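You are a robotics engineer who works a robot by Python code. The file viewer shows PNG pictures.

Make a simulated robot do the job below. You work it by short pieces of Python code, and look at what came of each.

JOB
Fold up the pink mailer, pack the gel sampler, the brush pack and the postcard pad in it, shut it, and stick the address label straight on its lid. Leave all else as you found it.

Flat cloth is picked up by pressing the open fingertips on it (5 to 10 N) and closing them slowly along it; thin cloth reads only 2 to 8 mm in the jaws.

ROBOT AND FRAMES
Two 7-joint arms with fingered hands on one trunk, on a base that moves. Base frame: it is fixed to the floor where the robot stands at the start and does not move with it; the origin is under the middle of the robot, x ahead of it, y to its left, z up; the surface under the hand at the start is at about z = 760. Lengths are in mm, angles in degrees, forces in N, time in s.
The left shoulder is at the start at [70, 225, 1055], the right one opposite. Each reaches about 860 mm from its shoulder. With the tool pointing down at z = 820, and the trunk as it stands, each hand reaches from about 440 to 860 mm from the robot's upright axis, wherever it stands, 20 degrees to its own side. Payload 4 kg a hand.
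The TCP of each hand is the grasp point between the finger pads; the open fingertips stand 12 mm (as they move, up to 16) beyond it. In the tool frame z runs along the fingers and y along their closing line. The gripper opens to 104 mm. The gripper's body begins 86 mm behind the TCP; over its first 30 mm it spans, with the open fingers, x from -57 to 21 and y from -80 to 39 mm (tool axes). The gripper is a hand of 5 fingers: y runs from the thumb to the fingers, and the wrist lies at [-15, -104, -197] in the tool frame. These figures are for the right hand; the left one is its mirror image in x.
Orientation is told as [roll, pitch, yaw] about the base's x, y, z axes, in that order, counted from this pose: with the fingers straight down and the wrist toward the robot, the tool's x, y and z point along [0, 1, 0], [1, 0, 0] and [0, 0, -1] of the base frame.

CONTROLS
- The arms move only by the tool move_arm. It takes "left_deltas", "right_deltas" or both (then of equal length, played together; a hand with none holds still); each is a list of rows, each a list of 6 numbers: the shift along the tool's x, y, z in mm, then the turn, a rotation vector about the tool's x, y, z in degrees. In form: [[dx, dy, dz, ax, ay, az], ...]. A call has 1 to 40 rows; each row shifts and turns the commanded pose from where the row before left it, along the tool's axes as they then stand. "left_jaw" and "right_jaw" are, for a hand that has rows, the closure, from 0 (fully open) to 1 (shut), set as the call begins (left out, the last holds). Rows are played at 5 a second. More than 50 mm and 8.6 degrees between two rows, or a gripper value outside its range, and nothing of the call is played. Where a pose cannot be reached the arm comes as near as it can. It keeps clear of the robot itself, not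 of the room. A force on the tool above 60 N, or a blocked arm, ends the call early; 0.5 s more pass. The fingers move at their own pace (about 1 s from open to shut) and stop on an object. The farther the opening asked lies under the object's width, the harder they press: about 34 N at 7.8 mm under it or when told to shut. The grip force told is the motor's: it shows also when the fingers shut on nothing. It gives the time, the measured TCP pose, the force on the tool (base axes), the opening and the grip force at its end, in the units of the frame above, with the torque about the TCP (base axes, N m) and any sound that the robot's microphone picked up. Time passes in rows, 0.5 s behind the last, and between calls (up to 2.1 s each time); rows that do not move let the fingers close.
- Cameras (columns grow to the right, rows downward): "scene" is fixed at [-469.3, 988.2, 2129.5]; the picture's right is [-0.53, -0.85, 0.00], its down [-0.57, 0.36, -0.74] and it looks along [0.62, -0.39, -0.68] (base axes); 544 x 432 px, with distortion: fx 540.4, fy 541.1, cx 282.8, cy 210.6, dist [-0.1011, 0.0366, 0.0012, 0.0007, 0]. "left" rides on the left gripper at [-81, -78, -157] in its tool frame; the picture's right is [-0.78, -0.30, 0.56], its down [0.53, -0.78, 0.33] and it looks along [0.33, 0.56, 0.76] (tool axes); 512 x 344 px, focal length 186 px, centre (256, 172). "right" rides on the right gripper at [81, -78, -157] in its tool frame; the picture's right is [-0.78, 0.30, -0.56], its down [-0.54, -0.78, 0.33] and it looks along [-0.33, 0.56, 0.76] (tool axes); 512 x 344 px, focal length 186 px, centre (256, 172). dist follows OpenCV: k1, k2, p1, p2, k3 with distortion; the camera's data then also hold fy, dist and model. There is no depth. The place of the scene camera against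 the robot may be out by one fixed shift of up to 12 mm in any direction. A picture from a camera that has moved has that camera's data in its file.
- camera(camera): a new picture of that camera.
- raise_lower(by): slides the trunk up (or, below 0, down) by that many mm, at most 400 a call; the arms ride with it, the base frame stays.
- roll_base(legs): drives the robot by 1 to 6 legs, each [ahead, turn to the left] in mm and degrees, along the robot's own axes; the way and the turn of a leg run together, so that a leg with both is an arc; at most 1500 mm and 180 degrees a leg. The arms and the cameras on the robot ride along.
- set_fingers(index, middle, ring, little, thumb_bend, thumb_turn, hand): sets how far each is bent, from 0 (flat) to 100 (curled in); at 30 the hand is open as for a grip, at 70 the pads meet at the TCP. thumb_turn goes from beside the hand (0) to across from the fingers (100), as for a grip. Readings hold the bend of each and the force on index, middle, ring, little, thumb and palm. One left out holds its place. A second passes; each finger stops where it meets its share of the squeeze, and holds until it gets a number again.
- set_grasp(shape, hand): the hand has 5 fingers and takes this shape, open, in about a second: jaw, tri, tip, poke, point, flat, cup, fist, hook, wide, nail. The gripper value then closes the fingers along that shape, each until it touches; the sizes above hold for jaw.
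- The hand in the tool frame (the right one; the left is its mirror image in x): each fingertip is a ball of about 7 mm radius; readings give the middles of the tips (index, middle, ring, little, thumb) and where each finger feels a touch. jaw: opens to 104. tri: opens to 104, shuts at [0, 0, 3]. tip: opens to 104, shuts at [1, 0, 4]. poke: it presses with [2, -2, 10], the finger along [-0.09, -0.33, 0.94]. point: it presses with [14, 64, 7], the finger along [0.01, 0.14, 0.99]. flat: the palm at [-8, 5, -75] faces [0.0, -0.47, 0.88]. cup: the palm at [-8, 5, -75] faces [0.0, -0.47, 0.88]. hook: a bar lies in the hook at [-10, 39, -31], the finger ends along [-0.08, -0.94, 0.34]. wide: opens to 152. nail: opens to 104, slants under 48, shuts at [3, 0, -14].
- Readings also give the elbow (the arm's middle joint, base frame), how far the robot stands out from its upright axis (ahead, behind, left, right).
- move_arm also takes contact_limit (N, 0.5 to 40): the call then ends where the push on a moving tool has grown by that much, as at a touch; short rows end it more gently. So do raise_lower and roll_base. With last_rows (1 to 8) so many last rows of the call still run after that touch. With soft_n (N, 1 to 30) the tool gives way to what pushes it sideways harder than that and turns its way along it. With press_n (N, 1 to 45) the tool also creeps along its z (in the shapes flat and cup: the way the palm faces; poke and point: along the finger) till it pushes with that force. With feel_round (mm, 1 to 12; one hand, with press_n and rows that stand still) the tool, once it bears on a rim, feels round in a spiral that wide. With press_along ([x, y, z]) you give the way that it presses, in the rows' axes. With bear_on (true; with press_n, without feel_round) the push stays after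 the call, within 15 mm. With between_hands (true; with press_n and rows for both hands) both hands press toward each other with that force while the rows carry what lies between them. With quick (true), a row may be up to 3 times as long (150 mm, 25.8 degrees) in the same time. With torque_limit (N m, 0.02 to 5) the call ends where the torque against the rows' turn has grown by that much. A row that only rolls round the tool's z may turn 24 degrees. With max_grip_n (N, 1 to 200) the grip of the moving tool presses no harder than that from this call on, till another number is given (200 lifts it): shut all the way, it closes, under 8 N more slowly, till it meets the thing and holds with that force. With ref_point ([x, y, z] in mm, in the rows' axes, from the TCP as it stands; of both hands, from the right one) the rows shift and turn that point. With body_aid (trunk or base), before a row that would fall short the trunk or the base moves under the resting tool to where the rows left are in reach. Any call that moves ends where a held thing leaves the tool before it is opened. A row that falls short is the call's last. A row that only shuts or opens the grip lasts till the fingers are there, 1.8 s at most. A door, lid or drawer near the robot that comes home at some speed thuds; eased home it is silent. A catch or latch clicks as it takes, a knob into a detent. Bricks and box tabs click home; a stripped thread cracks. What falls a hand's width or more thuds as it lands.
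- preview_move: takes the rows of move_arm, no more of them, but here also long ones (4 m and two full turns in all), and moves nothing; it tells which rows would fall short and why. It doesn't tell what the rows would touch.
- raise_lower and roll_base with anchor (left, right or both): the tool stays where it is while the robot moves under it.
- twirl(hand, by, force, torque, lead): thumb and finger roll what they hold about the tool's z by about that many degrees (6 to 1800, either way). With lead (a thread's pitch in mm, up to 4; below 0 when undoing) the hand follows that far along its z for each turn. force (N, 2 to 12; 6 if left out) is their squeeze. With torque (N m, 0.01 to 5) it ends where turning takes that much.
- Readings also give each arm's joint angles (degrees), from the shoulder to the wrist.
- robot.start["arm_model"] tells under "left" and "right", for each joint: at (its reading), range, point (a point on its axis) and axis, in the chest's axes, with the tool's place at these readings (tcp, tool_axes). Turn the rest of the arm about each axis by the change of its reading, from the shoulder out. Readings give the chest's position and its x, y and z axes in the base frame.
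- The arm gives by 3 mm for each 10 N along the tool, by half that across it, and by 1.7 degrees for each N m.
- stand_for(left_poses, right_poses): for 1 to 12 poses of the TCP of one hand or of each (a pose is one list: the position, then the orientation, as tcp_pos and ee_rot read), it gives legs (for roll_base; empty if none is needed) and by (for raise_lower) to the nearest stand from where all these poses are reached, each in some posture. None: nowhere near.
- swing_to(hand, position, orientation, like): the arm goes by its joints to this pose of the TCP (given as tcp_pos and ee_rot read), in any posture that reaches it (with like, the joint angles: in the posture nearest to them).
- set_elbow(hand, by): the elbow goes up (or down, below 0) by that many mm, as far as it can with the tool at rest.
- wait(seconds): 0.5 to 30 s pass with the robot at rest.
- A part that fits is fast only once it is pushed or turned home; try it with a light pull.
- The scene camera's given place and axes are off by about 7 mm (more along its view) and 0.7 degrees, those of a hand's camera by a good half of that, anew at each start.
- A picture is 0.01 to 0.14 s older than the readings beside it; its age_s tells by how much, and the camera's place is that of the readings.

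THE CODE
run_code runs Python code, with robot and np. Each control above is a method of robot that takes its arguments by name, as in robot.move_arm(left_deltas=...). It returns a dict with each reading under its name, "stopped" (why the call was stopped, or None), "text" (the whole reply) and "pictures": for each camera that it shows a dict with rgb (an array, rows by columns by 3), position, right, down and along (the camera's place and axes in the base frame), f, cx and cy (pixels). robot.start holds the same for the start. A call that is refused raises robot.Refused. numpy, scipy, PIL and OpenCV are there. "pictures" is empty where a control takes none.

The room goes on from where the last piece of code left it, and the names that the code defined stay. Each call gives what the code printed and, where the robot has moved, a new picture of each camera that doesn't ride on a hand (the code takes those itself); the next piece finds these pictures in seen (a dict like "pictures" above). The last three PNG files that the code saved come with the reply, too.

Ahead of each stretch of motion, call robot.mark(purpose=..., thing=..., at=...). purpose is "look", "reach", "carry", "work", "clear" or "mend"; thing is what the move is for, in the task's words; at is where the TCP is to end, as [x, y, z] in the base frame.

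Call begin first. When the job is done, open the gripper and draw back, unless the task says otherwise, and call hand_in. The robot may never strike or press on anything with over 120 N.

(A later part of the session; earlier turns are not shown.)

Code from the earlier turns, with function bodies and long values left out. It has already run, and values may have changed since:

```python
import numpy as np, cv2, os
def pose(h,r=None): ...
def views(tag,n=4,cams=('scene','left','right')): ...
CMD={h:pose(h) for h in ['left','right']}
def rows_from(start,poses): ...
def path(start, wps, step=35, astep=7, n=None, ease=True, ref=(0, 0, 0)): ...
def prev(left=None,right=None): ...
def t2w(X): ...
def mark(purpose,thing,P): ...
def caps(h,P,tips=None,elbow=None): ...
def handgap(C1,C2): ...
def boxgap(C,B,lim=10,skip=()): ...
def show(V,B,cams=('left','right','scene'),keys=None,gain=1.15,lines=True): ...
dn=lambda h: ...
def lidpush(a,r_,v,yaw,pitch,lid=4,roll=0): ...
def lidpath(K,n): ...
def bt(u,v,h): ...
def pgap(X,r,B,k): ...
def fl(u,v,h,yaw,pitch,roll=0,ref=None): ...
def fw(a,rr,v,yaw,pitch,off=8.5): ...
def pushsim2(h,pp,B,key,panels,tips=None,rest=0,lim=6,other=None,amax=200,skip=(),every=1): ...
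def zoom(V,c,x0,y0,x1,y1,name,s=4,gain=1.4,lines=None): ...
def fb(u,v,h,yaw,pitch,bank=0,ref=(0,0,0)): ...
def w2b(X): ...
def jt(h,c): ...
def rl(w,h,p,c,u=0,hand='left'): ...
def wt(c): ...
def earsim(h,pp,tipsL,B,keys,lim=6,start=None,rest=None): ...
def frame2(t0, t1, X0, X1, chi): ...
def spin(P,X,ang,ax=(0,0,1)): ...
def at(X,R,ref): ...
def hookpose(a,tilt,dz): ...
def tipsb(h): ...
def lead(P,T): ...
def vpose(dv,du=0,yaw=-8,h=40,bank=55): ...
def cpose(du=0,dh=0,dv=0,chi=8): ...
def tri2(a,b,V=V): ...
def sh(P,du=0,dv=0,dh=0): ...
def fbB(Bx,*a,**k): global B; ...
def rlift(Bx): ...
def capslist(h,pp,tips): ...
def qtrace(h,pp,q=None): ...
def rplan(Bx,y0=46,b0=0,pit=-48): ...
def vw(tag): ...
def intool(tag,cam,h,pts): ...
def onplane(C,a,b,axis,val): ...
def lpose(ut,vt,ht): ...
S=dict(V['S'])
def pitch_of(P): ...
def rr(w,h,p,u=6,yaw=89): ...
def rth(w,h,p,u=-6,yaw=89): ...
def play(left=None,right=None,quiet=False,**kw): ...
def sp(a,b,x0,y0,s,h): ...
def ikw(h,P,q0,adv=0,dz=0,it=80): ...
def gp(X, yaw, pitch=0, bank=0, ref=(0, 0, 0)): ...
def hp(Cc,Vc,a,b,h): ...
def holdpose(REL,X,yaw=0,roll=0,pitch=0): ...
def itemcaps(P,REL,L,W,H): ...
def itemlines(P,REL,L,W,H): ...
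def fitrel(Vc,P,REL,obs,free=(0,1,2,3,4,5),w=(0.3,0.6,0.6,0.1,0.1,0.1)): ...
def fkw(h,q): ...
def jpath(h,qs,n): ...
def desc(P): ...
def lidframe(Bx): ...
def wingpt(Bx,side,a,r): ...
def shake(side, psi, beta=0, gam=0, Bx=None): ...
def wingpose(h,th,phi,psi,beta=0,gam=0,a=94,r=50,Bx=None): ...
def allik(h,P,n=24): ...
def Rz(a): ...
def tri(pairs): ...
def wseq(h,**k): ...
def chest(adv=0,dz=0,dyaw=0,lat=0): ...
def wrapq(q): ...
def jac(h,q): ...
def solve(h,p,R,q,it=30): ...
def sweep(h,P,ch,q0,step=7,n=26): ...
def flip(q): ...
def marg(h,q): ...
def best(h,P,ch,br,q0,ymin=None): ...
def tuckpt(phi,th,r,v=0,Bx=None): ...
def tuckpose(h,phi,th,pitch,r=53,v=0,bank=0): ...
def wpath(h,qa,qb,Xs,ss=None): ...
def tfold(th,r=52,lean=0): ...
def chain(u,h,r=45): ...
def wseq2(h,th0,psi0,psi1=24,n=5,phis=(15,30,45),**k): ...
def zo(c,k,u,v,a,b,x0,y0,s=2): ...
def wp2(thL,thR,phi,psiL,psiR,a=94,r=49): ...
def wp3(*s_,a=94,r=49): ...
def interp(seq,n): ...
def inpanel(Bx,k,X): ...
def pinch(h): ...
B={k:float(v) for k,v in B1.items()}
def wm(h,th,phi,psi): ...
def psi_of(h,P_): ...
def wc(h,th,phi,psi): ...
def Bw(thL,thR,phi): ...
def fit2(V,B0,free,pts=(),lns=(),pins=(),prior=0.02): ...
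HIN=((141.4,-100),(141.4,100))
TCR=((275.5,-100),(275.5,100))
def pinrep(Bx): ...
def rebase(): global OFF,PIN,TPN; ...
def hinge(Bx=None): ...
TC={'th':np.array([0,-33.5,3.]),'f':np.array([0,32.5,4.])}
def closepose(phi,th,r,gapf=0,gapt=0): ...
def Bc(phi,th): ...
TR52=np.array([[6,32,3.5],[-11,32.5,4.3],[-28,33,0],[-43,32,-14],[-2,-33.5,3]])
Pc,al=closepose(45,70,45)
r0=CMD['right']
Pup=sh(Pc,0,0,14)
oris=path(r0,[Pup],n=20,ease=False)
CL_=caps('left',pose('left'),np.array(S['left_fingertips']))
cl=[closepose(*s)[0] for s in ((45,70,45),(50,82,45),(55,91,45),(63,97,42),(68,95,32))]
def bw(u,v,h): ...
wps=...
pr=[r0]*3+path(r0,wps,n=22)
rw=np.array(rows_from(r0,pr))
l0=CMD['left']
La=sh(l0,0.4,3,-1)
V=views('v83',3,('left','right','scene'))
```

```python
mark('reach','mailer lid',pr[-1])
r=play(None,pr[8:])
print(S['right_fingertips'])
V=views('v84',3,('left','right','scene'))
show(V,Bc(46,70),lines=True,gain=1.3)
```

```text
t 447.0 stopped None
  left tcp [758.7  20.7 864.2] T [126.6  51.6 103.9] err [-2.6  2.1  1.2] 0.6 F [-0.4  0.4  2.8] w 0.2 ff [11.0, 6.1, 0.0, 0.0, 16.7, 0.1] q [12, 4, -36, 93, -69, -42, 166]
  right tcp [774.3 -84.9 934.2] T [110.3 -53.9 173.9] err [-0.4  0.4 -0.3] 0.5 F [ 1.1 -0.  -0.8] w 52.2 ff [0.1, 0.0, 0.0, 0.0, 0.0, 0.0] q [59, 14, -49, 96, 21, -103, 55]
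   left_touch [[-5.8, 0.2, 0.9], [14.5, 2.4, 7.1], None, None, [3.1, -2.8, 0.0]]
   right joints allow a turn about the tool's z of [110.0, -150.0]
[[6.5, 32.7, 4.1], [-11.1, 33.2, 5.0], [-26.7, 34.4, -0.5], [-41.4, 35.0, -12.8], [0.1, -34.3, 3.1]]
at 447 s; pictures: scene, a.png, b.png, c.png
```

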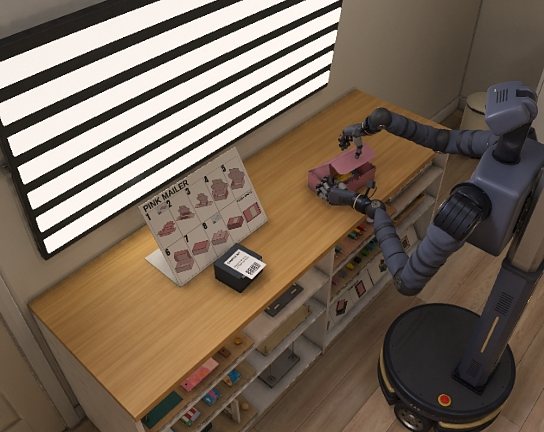

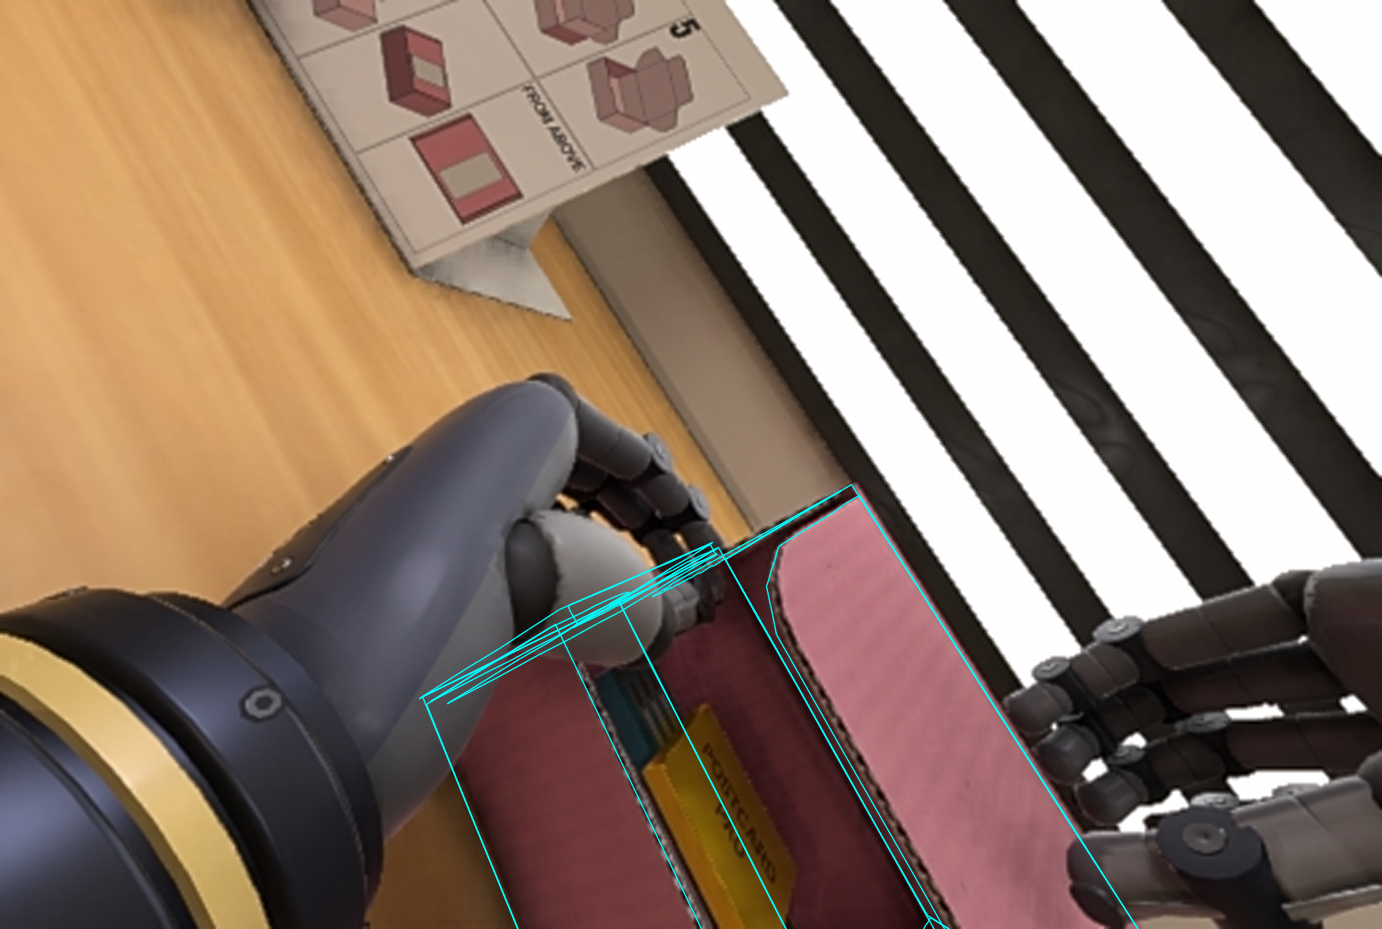

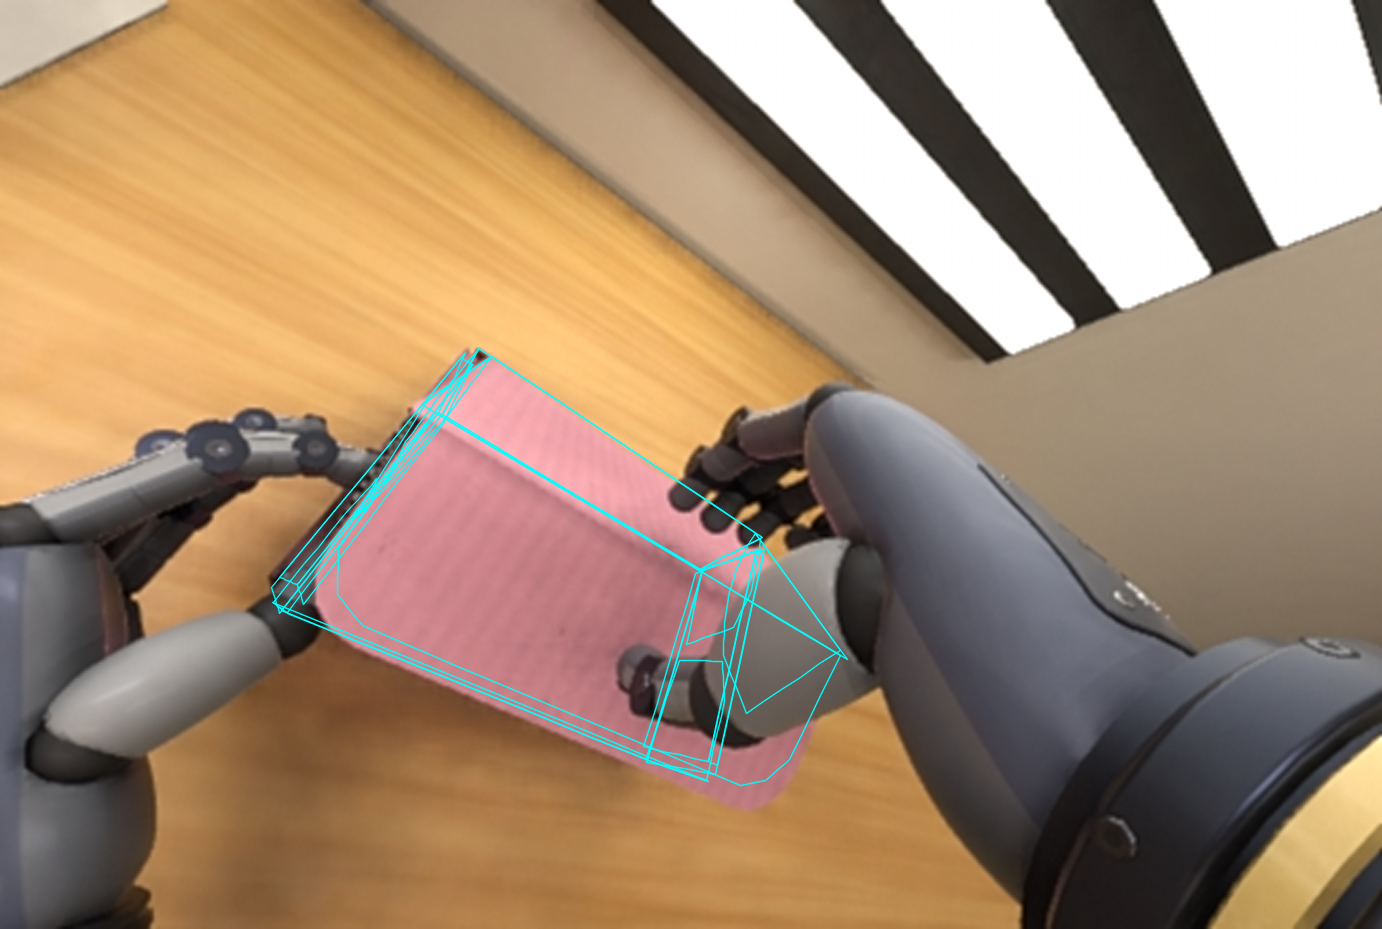

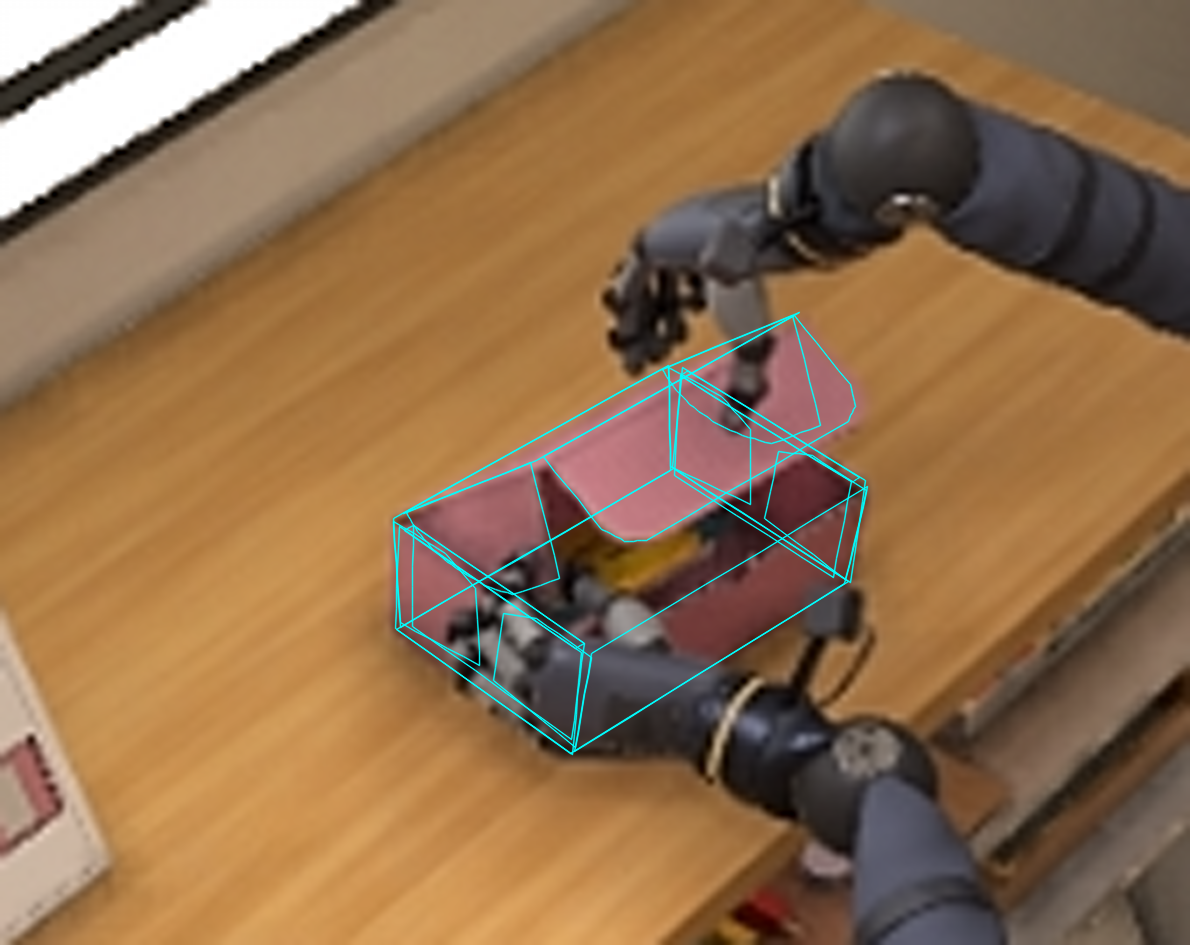

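```python
zoom(V,'right',230,310,880,850,'a.png',s=2,gain=1.2)
zoom(V,'left',540,450,1200,929,'b.png',s=2,gain=1.5)
```

```text
at 447 s; pictures: a.png, b.png
```

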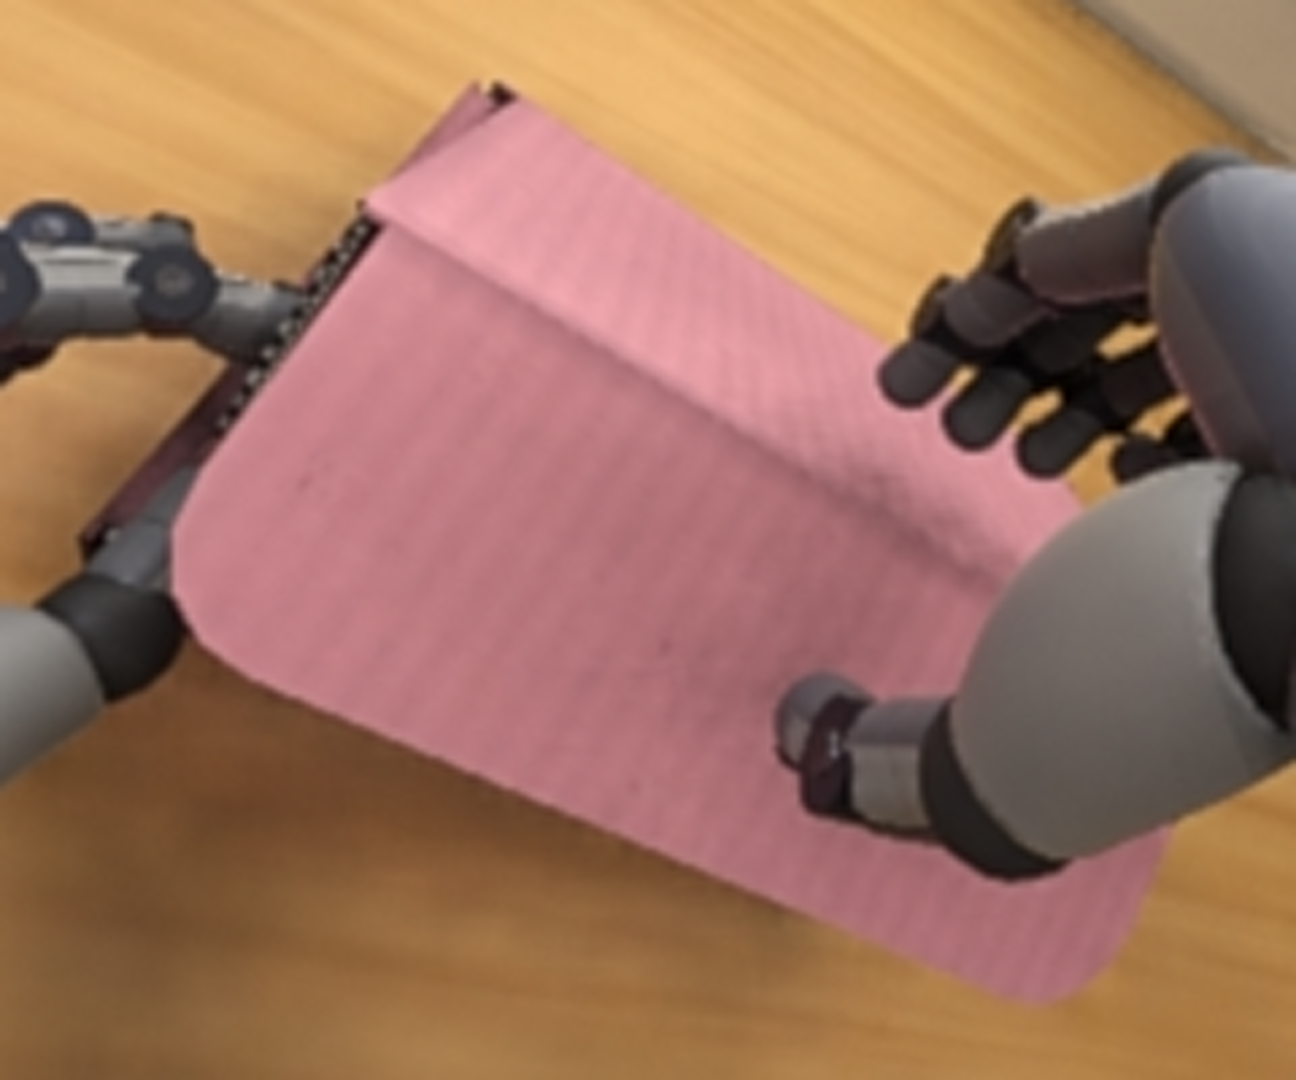

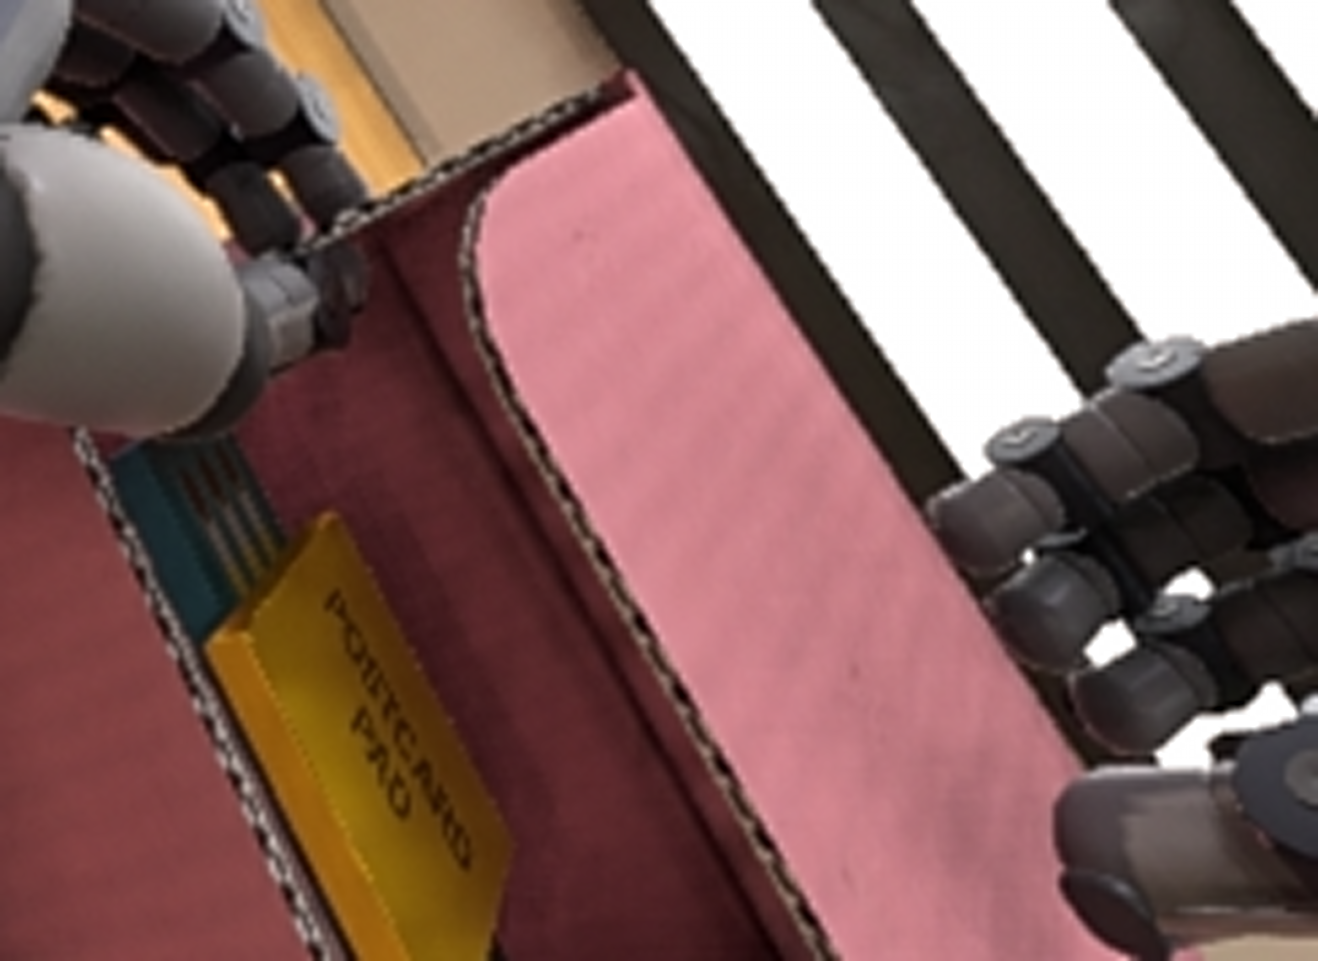

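```python
def zl(c,k,L,a,b,x0,y0,s=2): return (c,k,L[0],L[1],x0+a/s,y0+b/s)
TIP=((342.5,-79),(342.5,79)); FT=((-142.4,-100),(-142.4,100))
pts=[zo('right','lid',275.5,102,366,205,230,310),zo('right','lid',141.4,102,520,95,230,310),zo('right','sideL',70.3,186,474,84,230,310),zo('right','sideL',-70.3,186,82,538,230,310),zo('left','lid',275.5,102,632,70,540,450),
('scene','base',-69,112.7,572,750),('scene','base',69,112.7,394,630),('scene','lid',275.5,102,538,462)]
lns=[zl('right','tuck',TIP,300,702,230,310),zl('right','tuck',TIP,980,992,230,310),zl('right','lid',TCR,600,335,230,310),zl('right','lid',TCR,980,572,230,310),zl('right','lid',HIN,860,337,230,310),
zl('left','tuck',TIP,540,460,540,450),zl('left','tuck',TIP,810,935,540,450),zl('left','lid',TCR,800,340,540,450),zl('left','lid',TCR,1060,740,540,450),zl('left','front',FT,100,480,540,450),zl('left','front',FT,310,930,540,450)]
B1=fit2(V,Bc(46,66),['x','y','yaw','lid','tuck','back','front'],pts,lns)
print(B1['lid']+B1['back']-90)
```

```text
{'x': 137.3, 'y': -58.3, 'yaw': -8.8, 'lid': 48.5, 'tuck': 66.9, 'back': 87.3, 'front': 85.4} res [-0.1, -0.2, -0.1, 2.0, 1.0, -0.1, 0.3, 0.9, -1.3, -0.9, -0.7, 0.3, 0.3, -0.5, 0.6, 0.0, -1.1, -1.1, 1.9, 1.1, 0.1, -0.3, -0.1, -0.2, 0.4, -0.1, 0.1]
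45.803138866813356
at 447 s; pictures: none, as the robot has not moved
```

```python
B={k:float(v) for k,v in B1.items()}; B['yaw']=-8.5
TC={'th':np.array([0,-34.3,3.1]),'f':np.array([0,33,4.5])}; TR52=np.array(S['right_fingertips'])
Pc,al=closepose(46.5,69,45); print(desc(Pc),al,boxgap(caps('right',Pc,TR52),B,6))
pr=path(CMD['right'],[Pc],n=4)
mark('reach','mailer lid',Pc)
r=play(None,pr)
l0=CMD['left']
wl=[(l0[0]-l0[1][:,2]*50,l0[1]),(bw(-112,175,125),l0[1])]
pl=[l0]*3+path(l0,wl,n=7)
TL57=np.array([[-6,36,3.5],[11,36,4.3],[28,36,0],[42,38,-12],[0,-36,3]])
for P_ in pl[2:]: print(np.round(w2b(P_[0])),boxgap(caps('left',P_,TL57),Bc(46.5,70),13),round(handgap(caps('left',P_,TL57),caps('right',Pc,TR52))[0]))
r=prev(pl,None)
```

```text
([103, -53, 158], 'z', [0.03, -0.0, -1.0], 'yawY -8') 1.9340333967150012 lid/f1:-2.7 lid/f0:-2.5 lid/f2:1.9 tuck/thumb:-3.6
t 448.2 stopped None
  left tcp [759.4  19.7 862.8] T [127.   50.4 102.5] err [-2.2  0.9 -0.2] 0.5 F [-0.6  0.8  2.9] w 0.2 ff [11.4, 5.3, 0.0, 0.0, 16.6, 0.0] q [12, 4, -36, 93, -69, -42, 166]
  right tcp [767.1 -87.2 919.9] T [102.7 -54.  159.6] err [ 0.  -0.9  1.5] 0.2 F [0.7 0.3 1.2] w 52.2 ff [0.4, 0.8, 0.0, 0.0, 0.8, 0.0] q [56, 15, -50, 98, 20, -103, 57]
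   left_touch [[-5.9, -0.6, 1.9], [13.3, 2.8, 7.4], None, None, [2.9, -2.5, -0.6]]
   right_touch [[6.0, 28.6, 8.1], [-11.2, 30.8, 11.0], None, None, [0.3, -30.9, 9.6]]
   right joints allow a turn about the tool's z of [120.0, -160.0]
[-24. 105. 103.]  75
[-33. 108. 103.]  78
[-50. 115. 103.]  81
[-69. 124. 103.]  90
[-85. 137. 105.]  102
[-99. 152. 113.]  117
[-108.  167.  121.]  131
[-112.  175.  125.]  139
preview 10 rows: every row is in reach
left fingertips at the last pose, as now bent (base frame): [[663.0, 79.0, 890.0], [664.0, 82.0, 873.0], [671.0, 111.0, 856.0], [660.0, 116.0, 842.0], [662.0, 67.0, 881.0]]
at 448 s; pictures: scene
```

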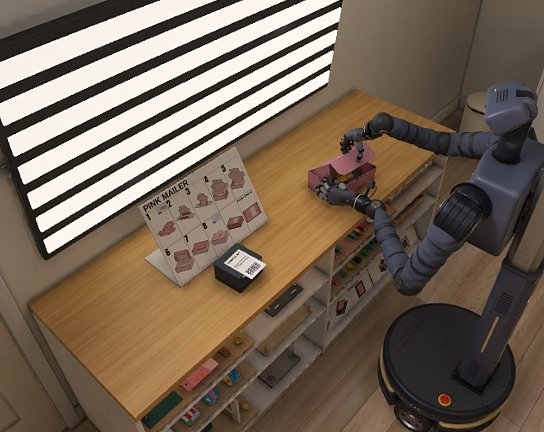

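```python
mark('clear','mailer left wing',pl[-1])
r=play(pl,None,left_jaw=0.48)
print(S['right_fingertips'])
V=views('v85',3,('left','right','scene'))
show(V,Bc(46,69),lines=True,gain=1.3)
```

```text
t 451.7 stopped None
  left tcp [663.   74.7 883.1] T [ 51.2 131.5 122.8] err [-1.2  0.1 -2.2] 0.2 F [ 0.   0.7 -0.6] w 54.0 ff [0.1, 0.1, 0.0, 0.1, 0.1, 0.0] q [-4, 14, -27, 114, -61, -38, 157]
  right tcp [767.5 -86.7 919.6] T [103.3 -53.6 159.3] err [ 0.6 -0.5  1.2] 0.2 F [0.9 0.1 1.1] w 50.7 ff [1.2, 0.1, 0.0, 0.1, 0.4, 0.1] q [56, 15, -50, 98, 20, -103, 57]
   right_touch [[5.6, 28.5, 9.0], None, None, None, [-0.7, -31.2, 10.0]]
   left joints allow a turn about the tool's z of [30.0, -130.0]
[[6.5, 32.0, 5.0], [-11.1, 33.2, 5.0], [-26.7, 34.4, -0.5], [-41.4, 35.0, -12.8], [0.1, -34.3, 3.1]]
at 452 s; pictures: scene, a.png, b.png, c.png
```

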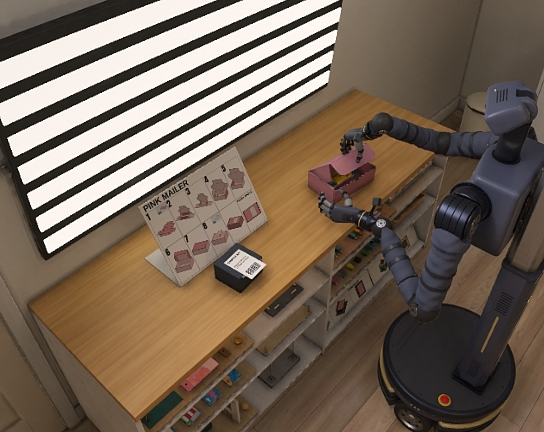

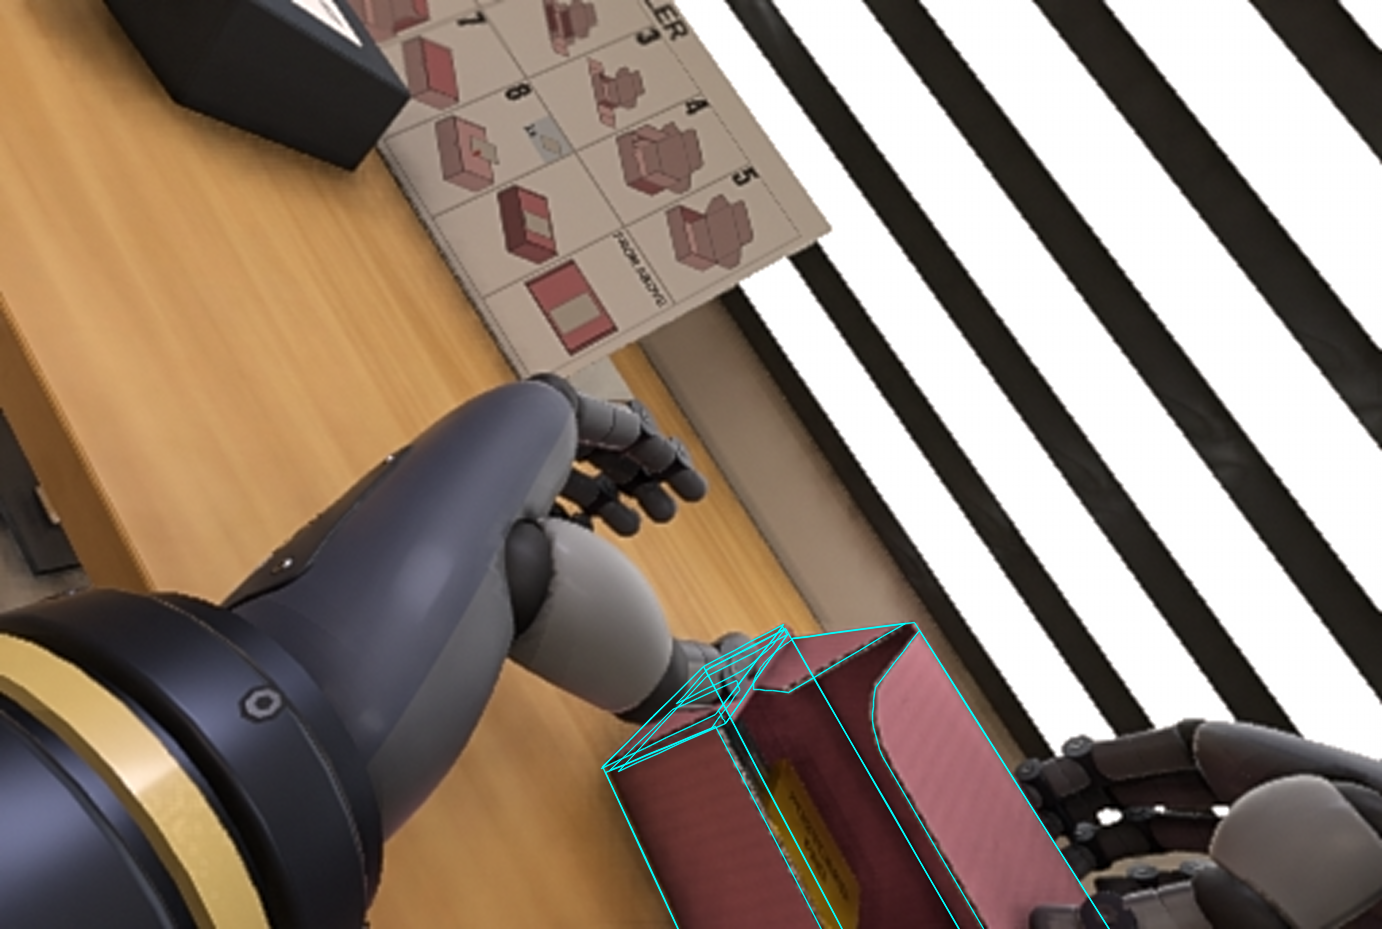

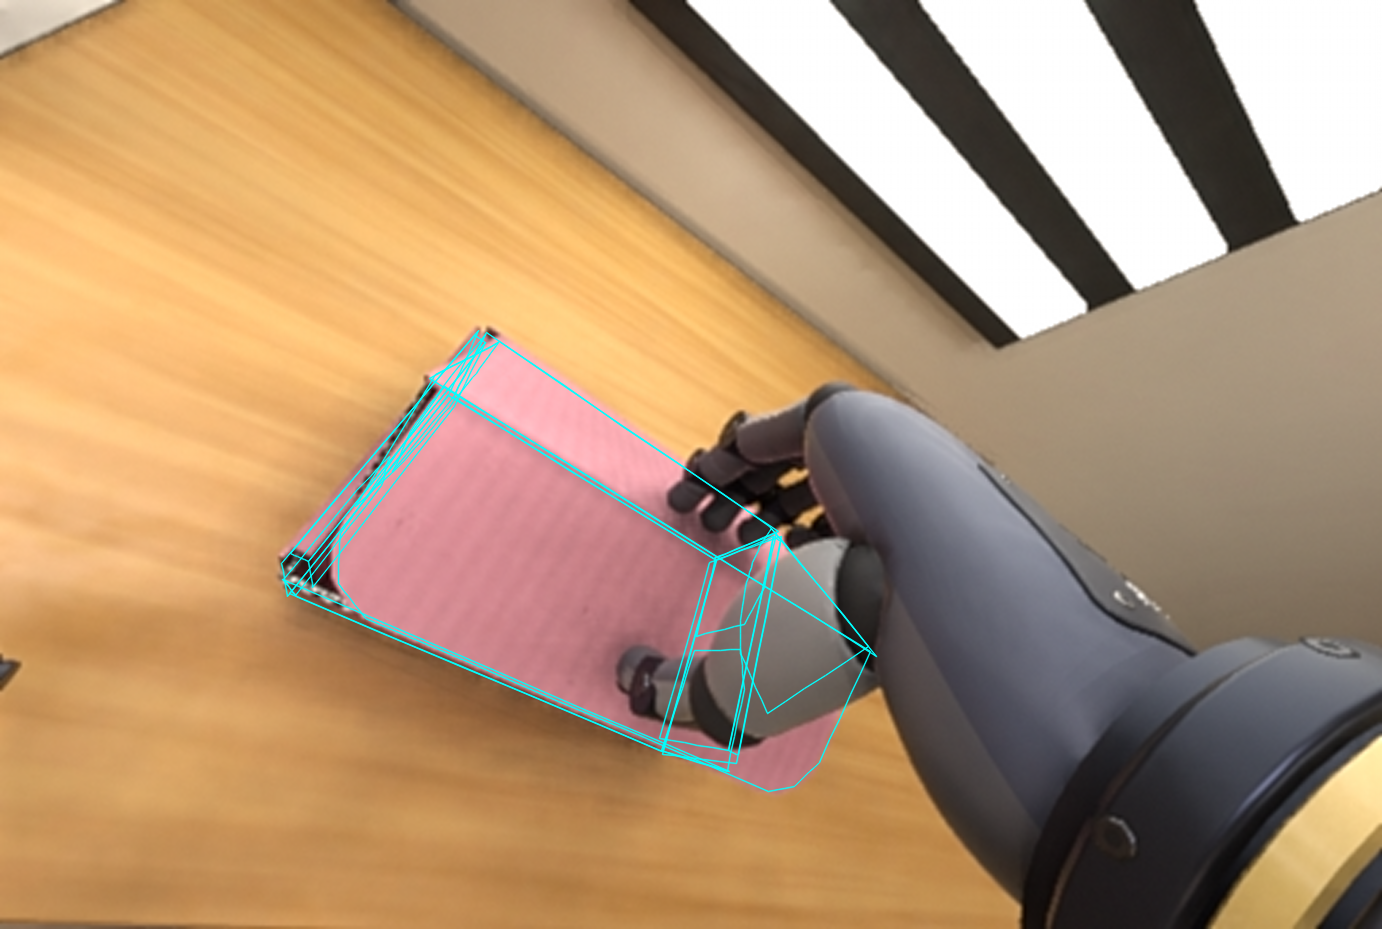

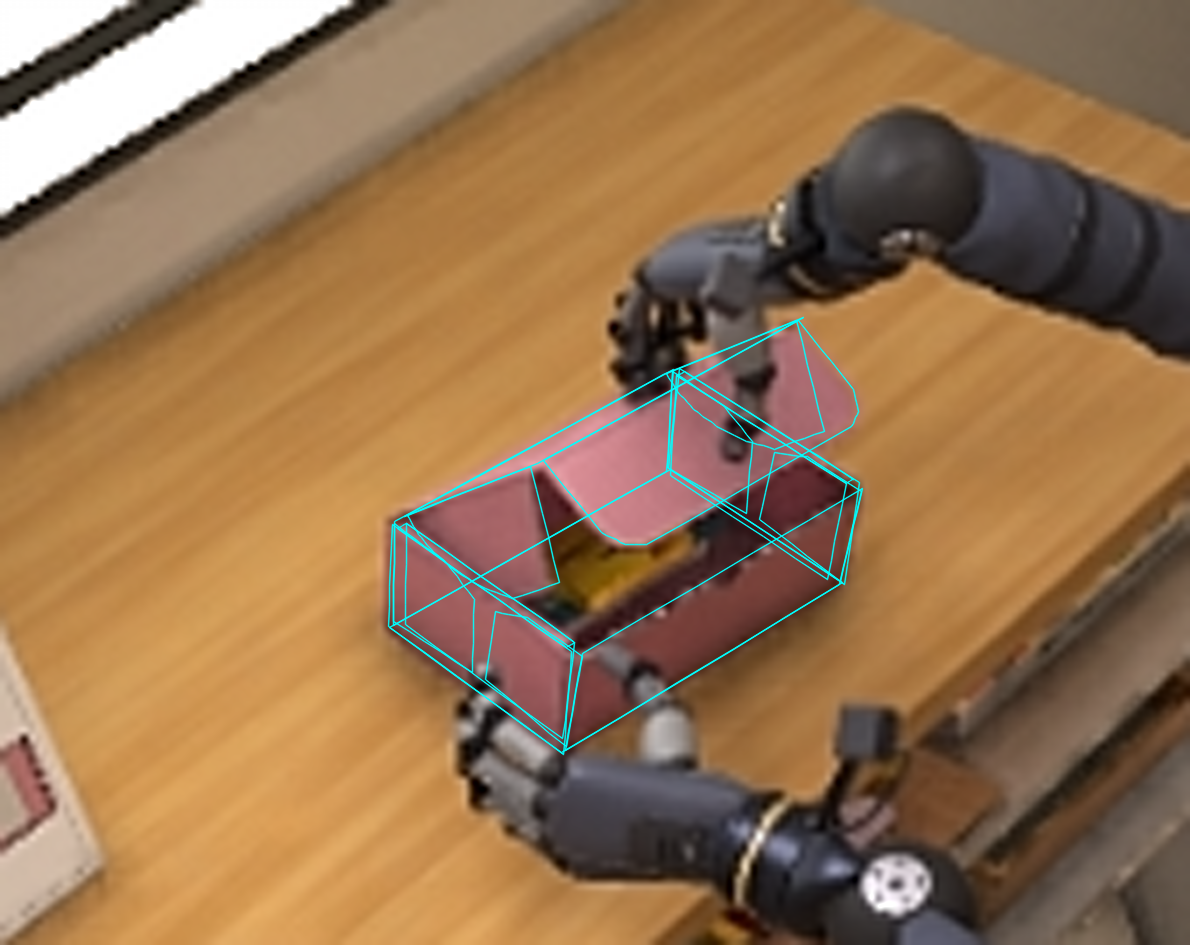

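```python
seq=interp([(46.5,69,45),(50,83,45),(54,94,45),(58.5,102,45)],10)
pr=[closepose(*s)[0] for s in seq]
print([round(closepose(*s)[1]) for s in seq],boxgap(caps('right',pr[-1],TR52),Bc(58.5,102),14))
mark('work','mailer lid and tuck flap',pr[-1])
r=play(None,pr,max_grip_n=12)
print(S['right_fingertips'])
V=views('v86',3,('left','right','scene'))
show(V,Bc(58.5,102),lines=True,gain=1.3)
```

```text
[5, 8, 10, 13, 15, 17, 18, 20, 21, 23] lid/f1:-1.3 lid/f0:-1.2 lid/f2:2.9 lid/f3:10.5 tuck/thumb:-0.8
t 454.1 stopped None
  left tcp [662.5  75.5 885.2] T [ 50.9 132.4 124.9] err [-1.4  1.  -0.1] 0.2 F [ 0.4 -0.  -0.2] w 54.0 ff [0.1, 0.1, 0.1, 0.1, 0.0, 0.0] q [-4, 14, -27, 115, -60, -38, 157]
  right tcp [766.4 -86.2 882.2] T [102.4 -52.8 121.9] err [-0.8  0.3  2. ] 0.2 F [-1.6  0.3  2.2] w 52.5 ff [0.3, 0.3, 0.1, 0.1, 2.2, 0.0] q [48, 20, -61, 107, -4, -91, 68]
   right_touch [[4.8, 28.1, 8.7], [-11.4, 26.8, 7.8], None, None, [0.5, -30.0, 8.2]]
   right joints allow a turn about the tool's z of [60.0, -250.0]
[[6.4, 32.6, 2.9], [-11.1, 33.2, 5.0], [-26.7, 34.4, -0.5], [-41.4, 35.0, -12.8], [0.1, -34.3, 3.1]]
at 454 s; pictures: scene, a.png, b.png, c.png
```

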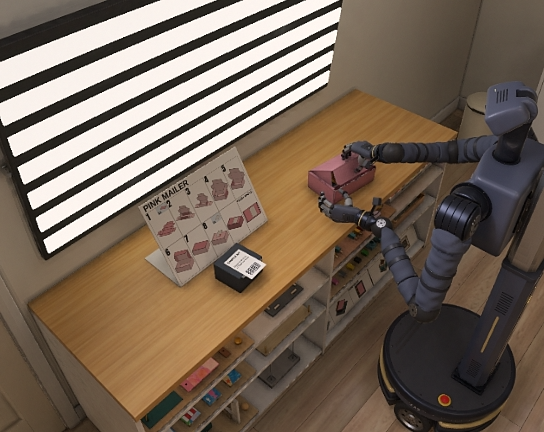

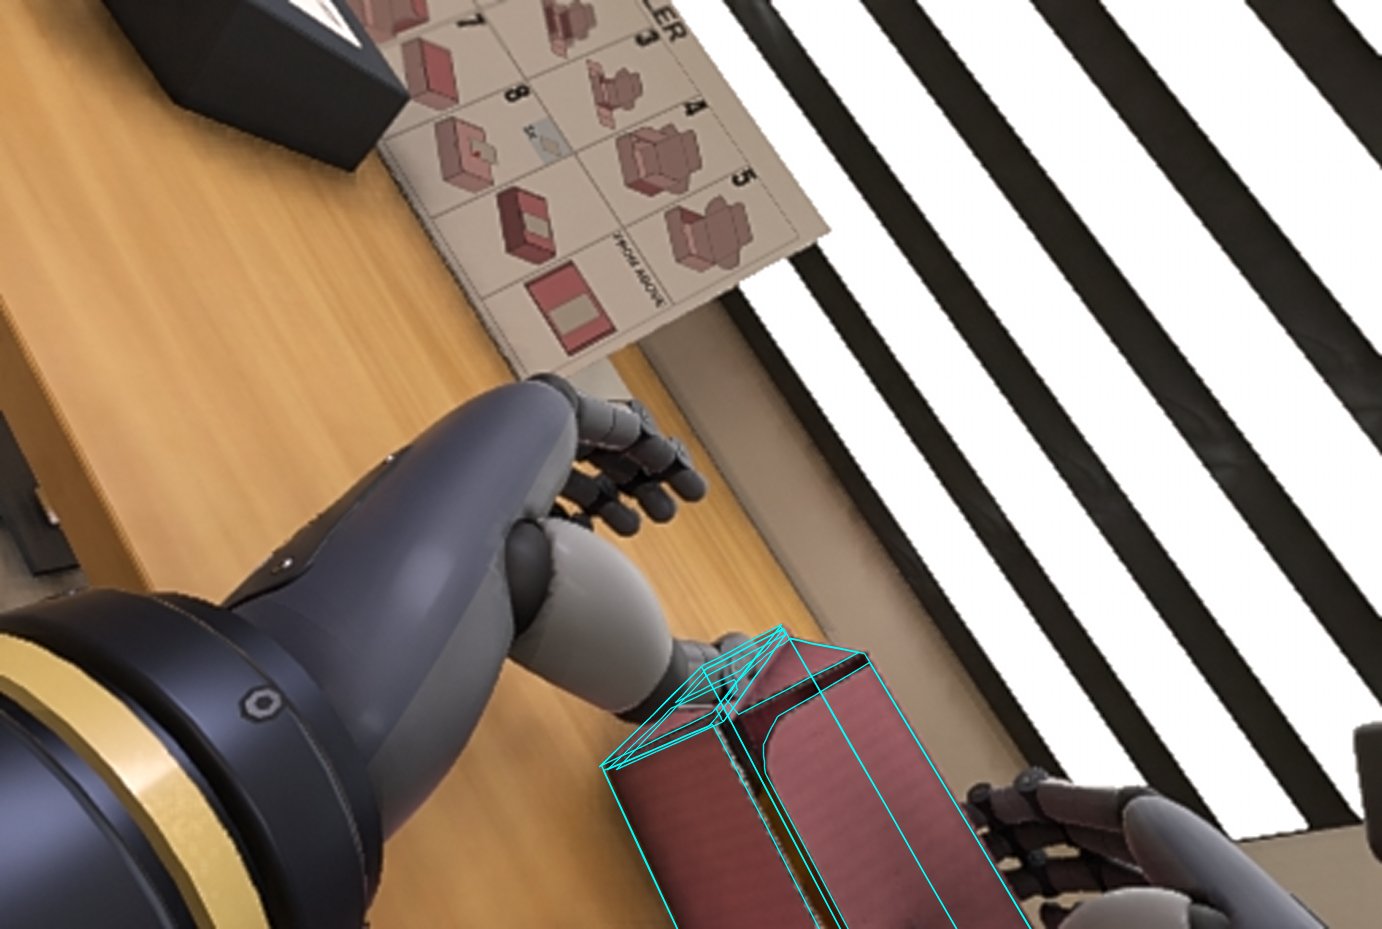

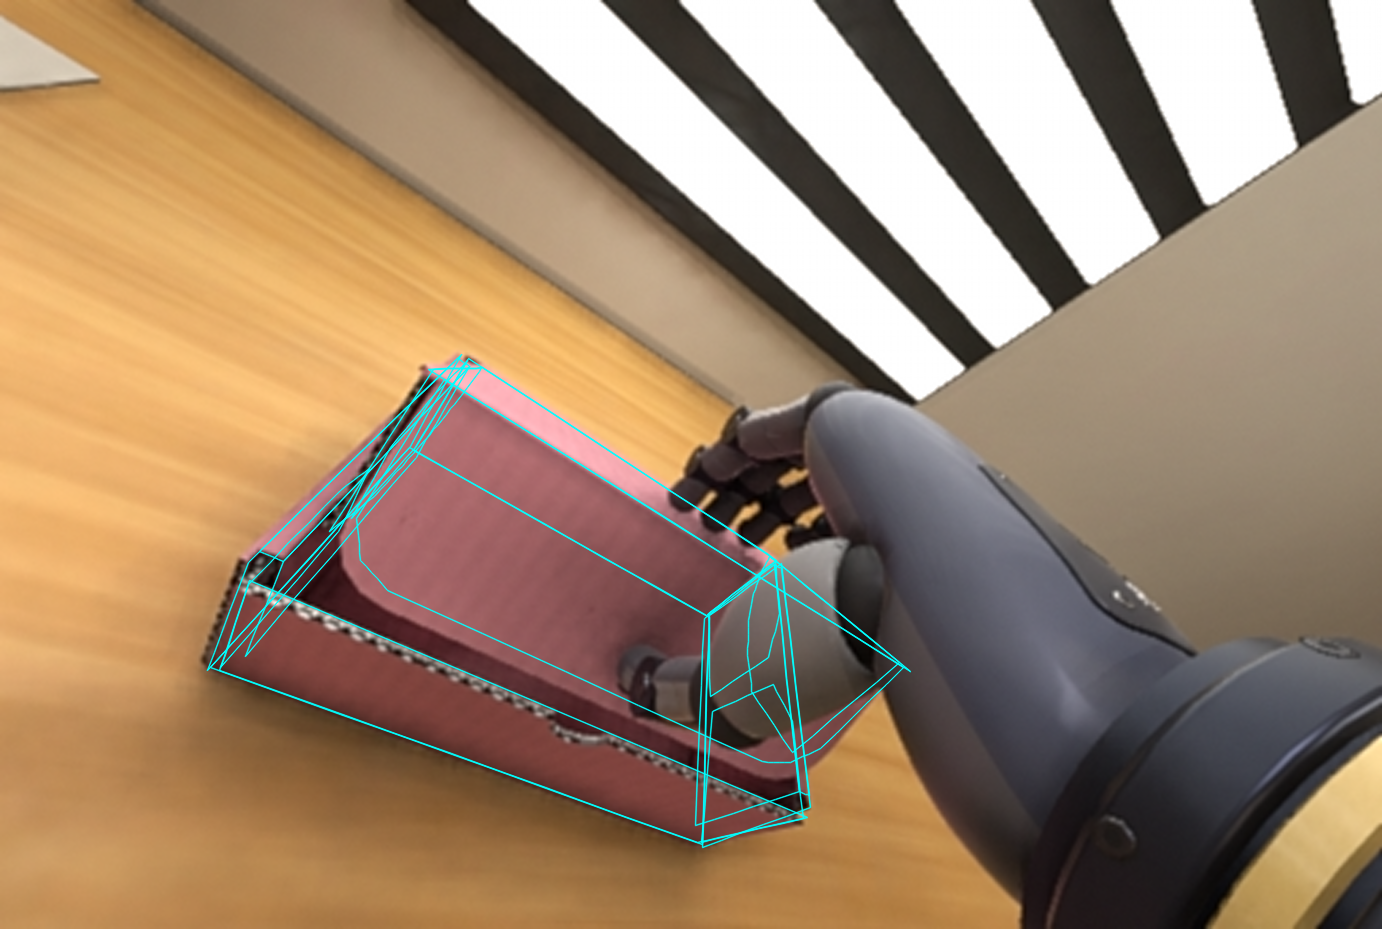

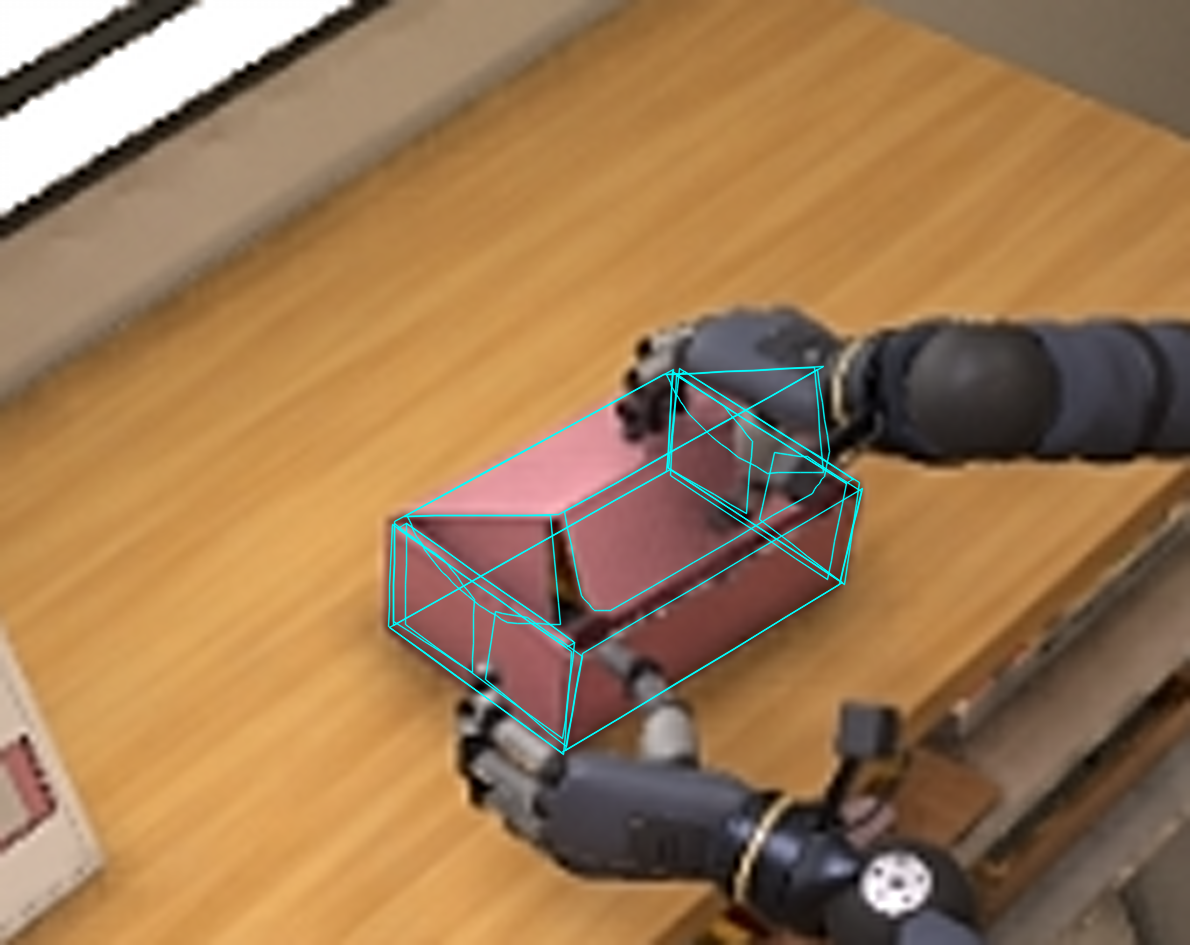

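```python
zoom(V,'right',200,480,850,870,'a.png',s=2,gain=1.6)
zoom(V,'left',660,640,1000,929,'b.png',s=3,gain=1.8)
```

```text
at 454 s; pictures: a.png, b.png
```

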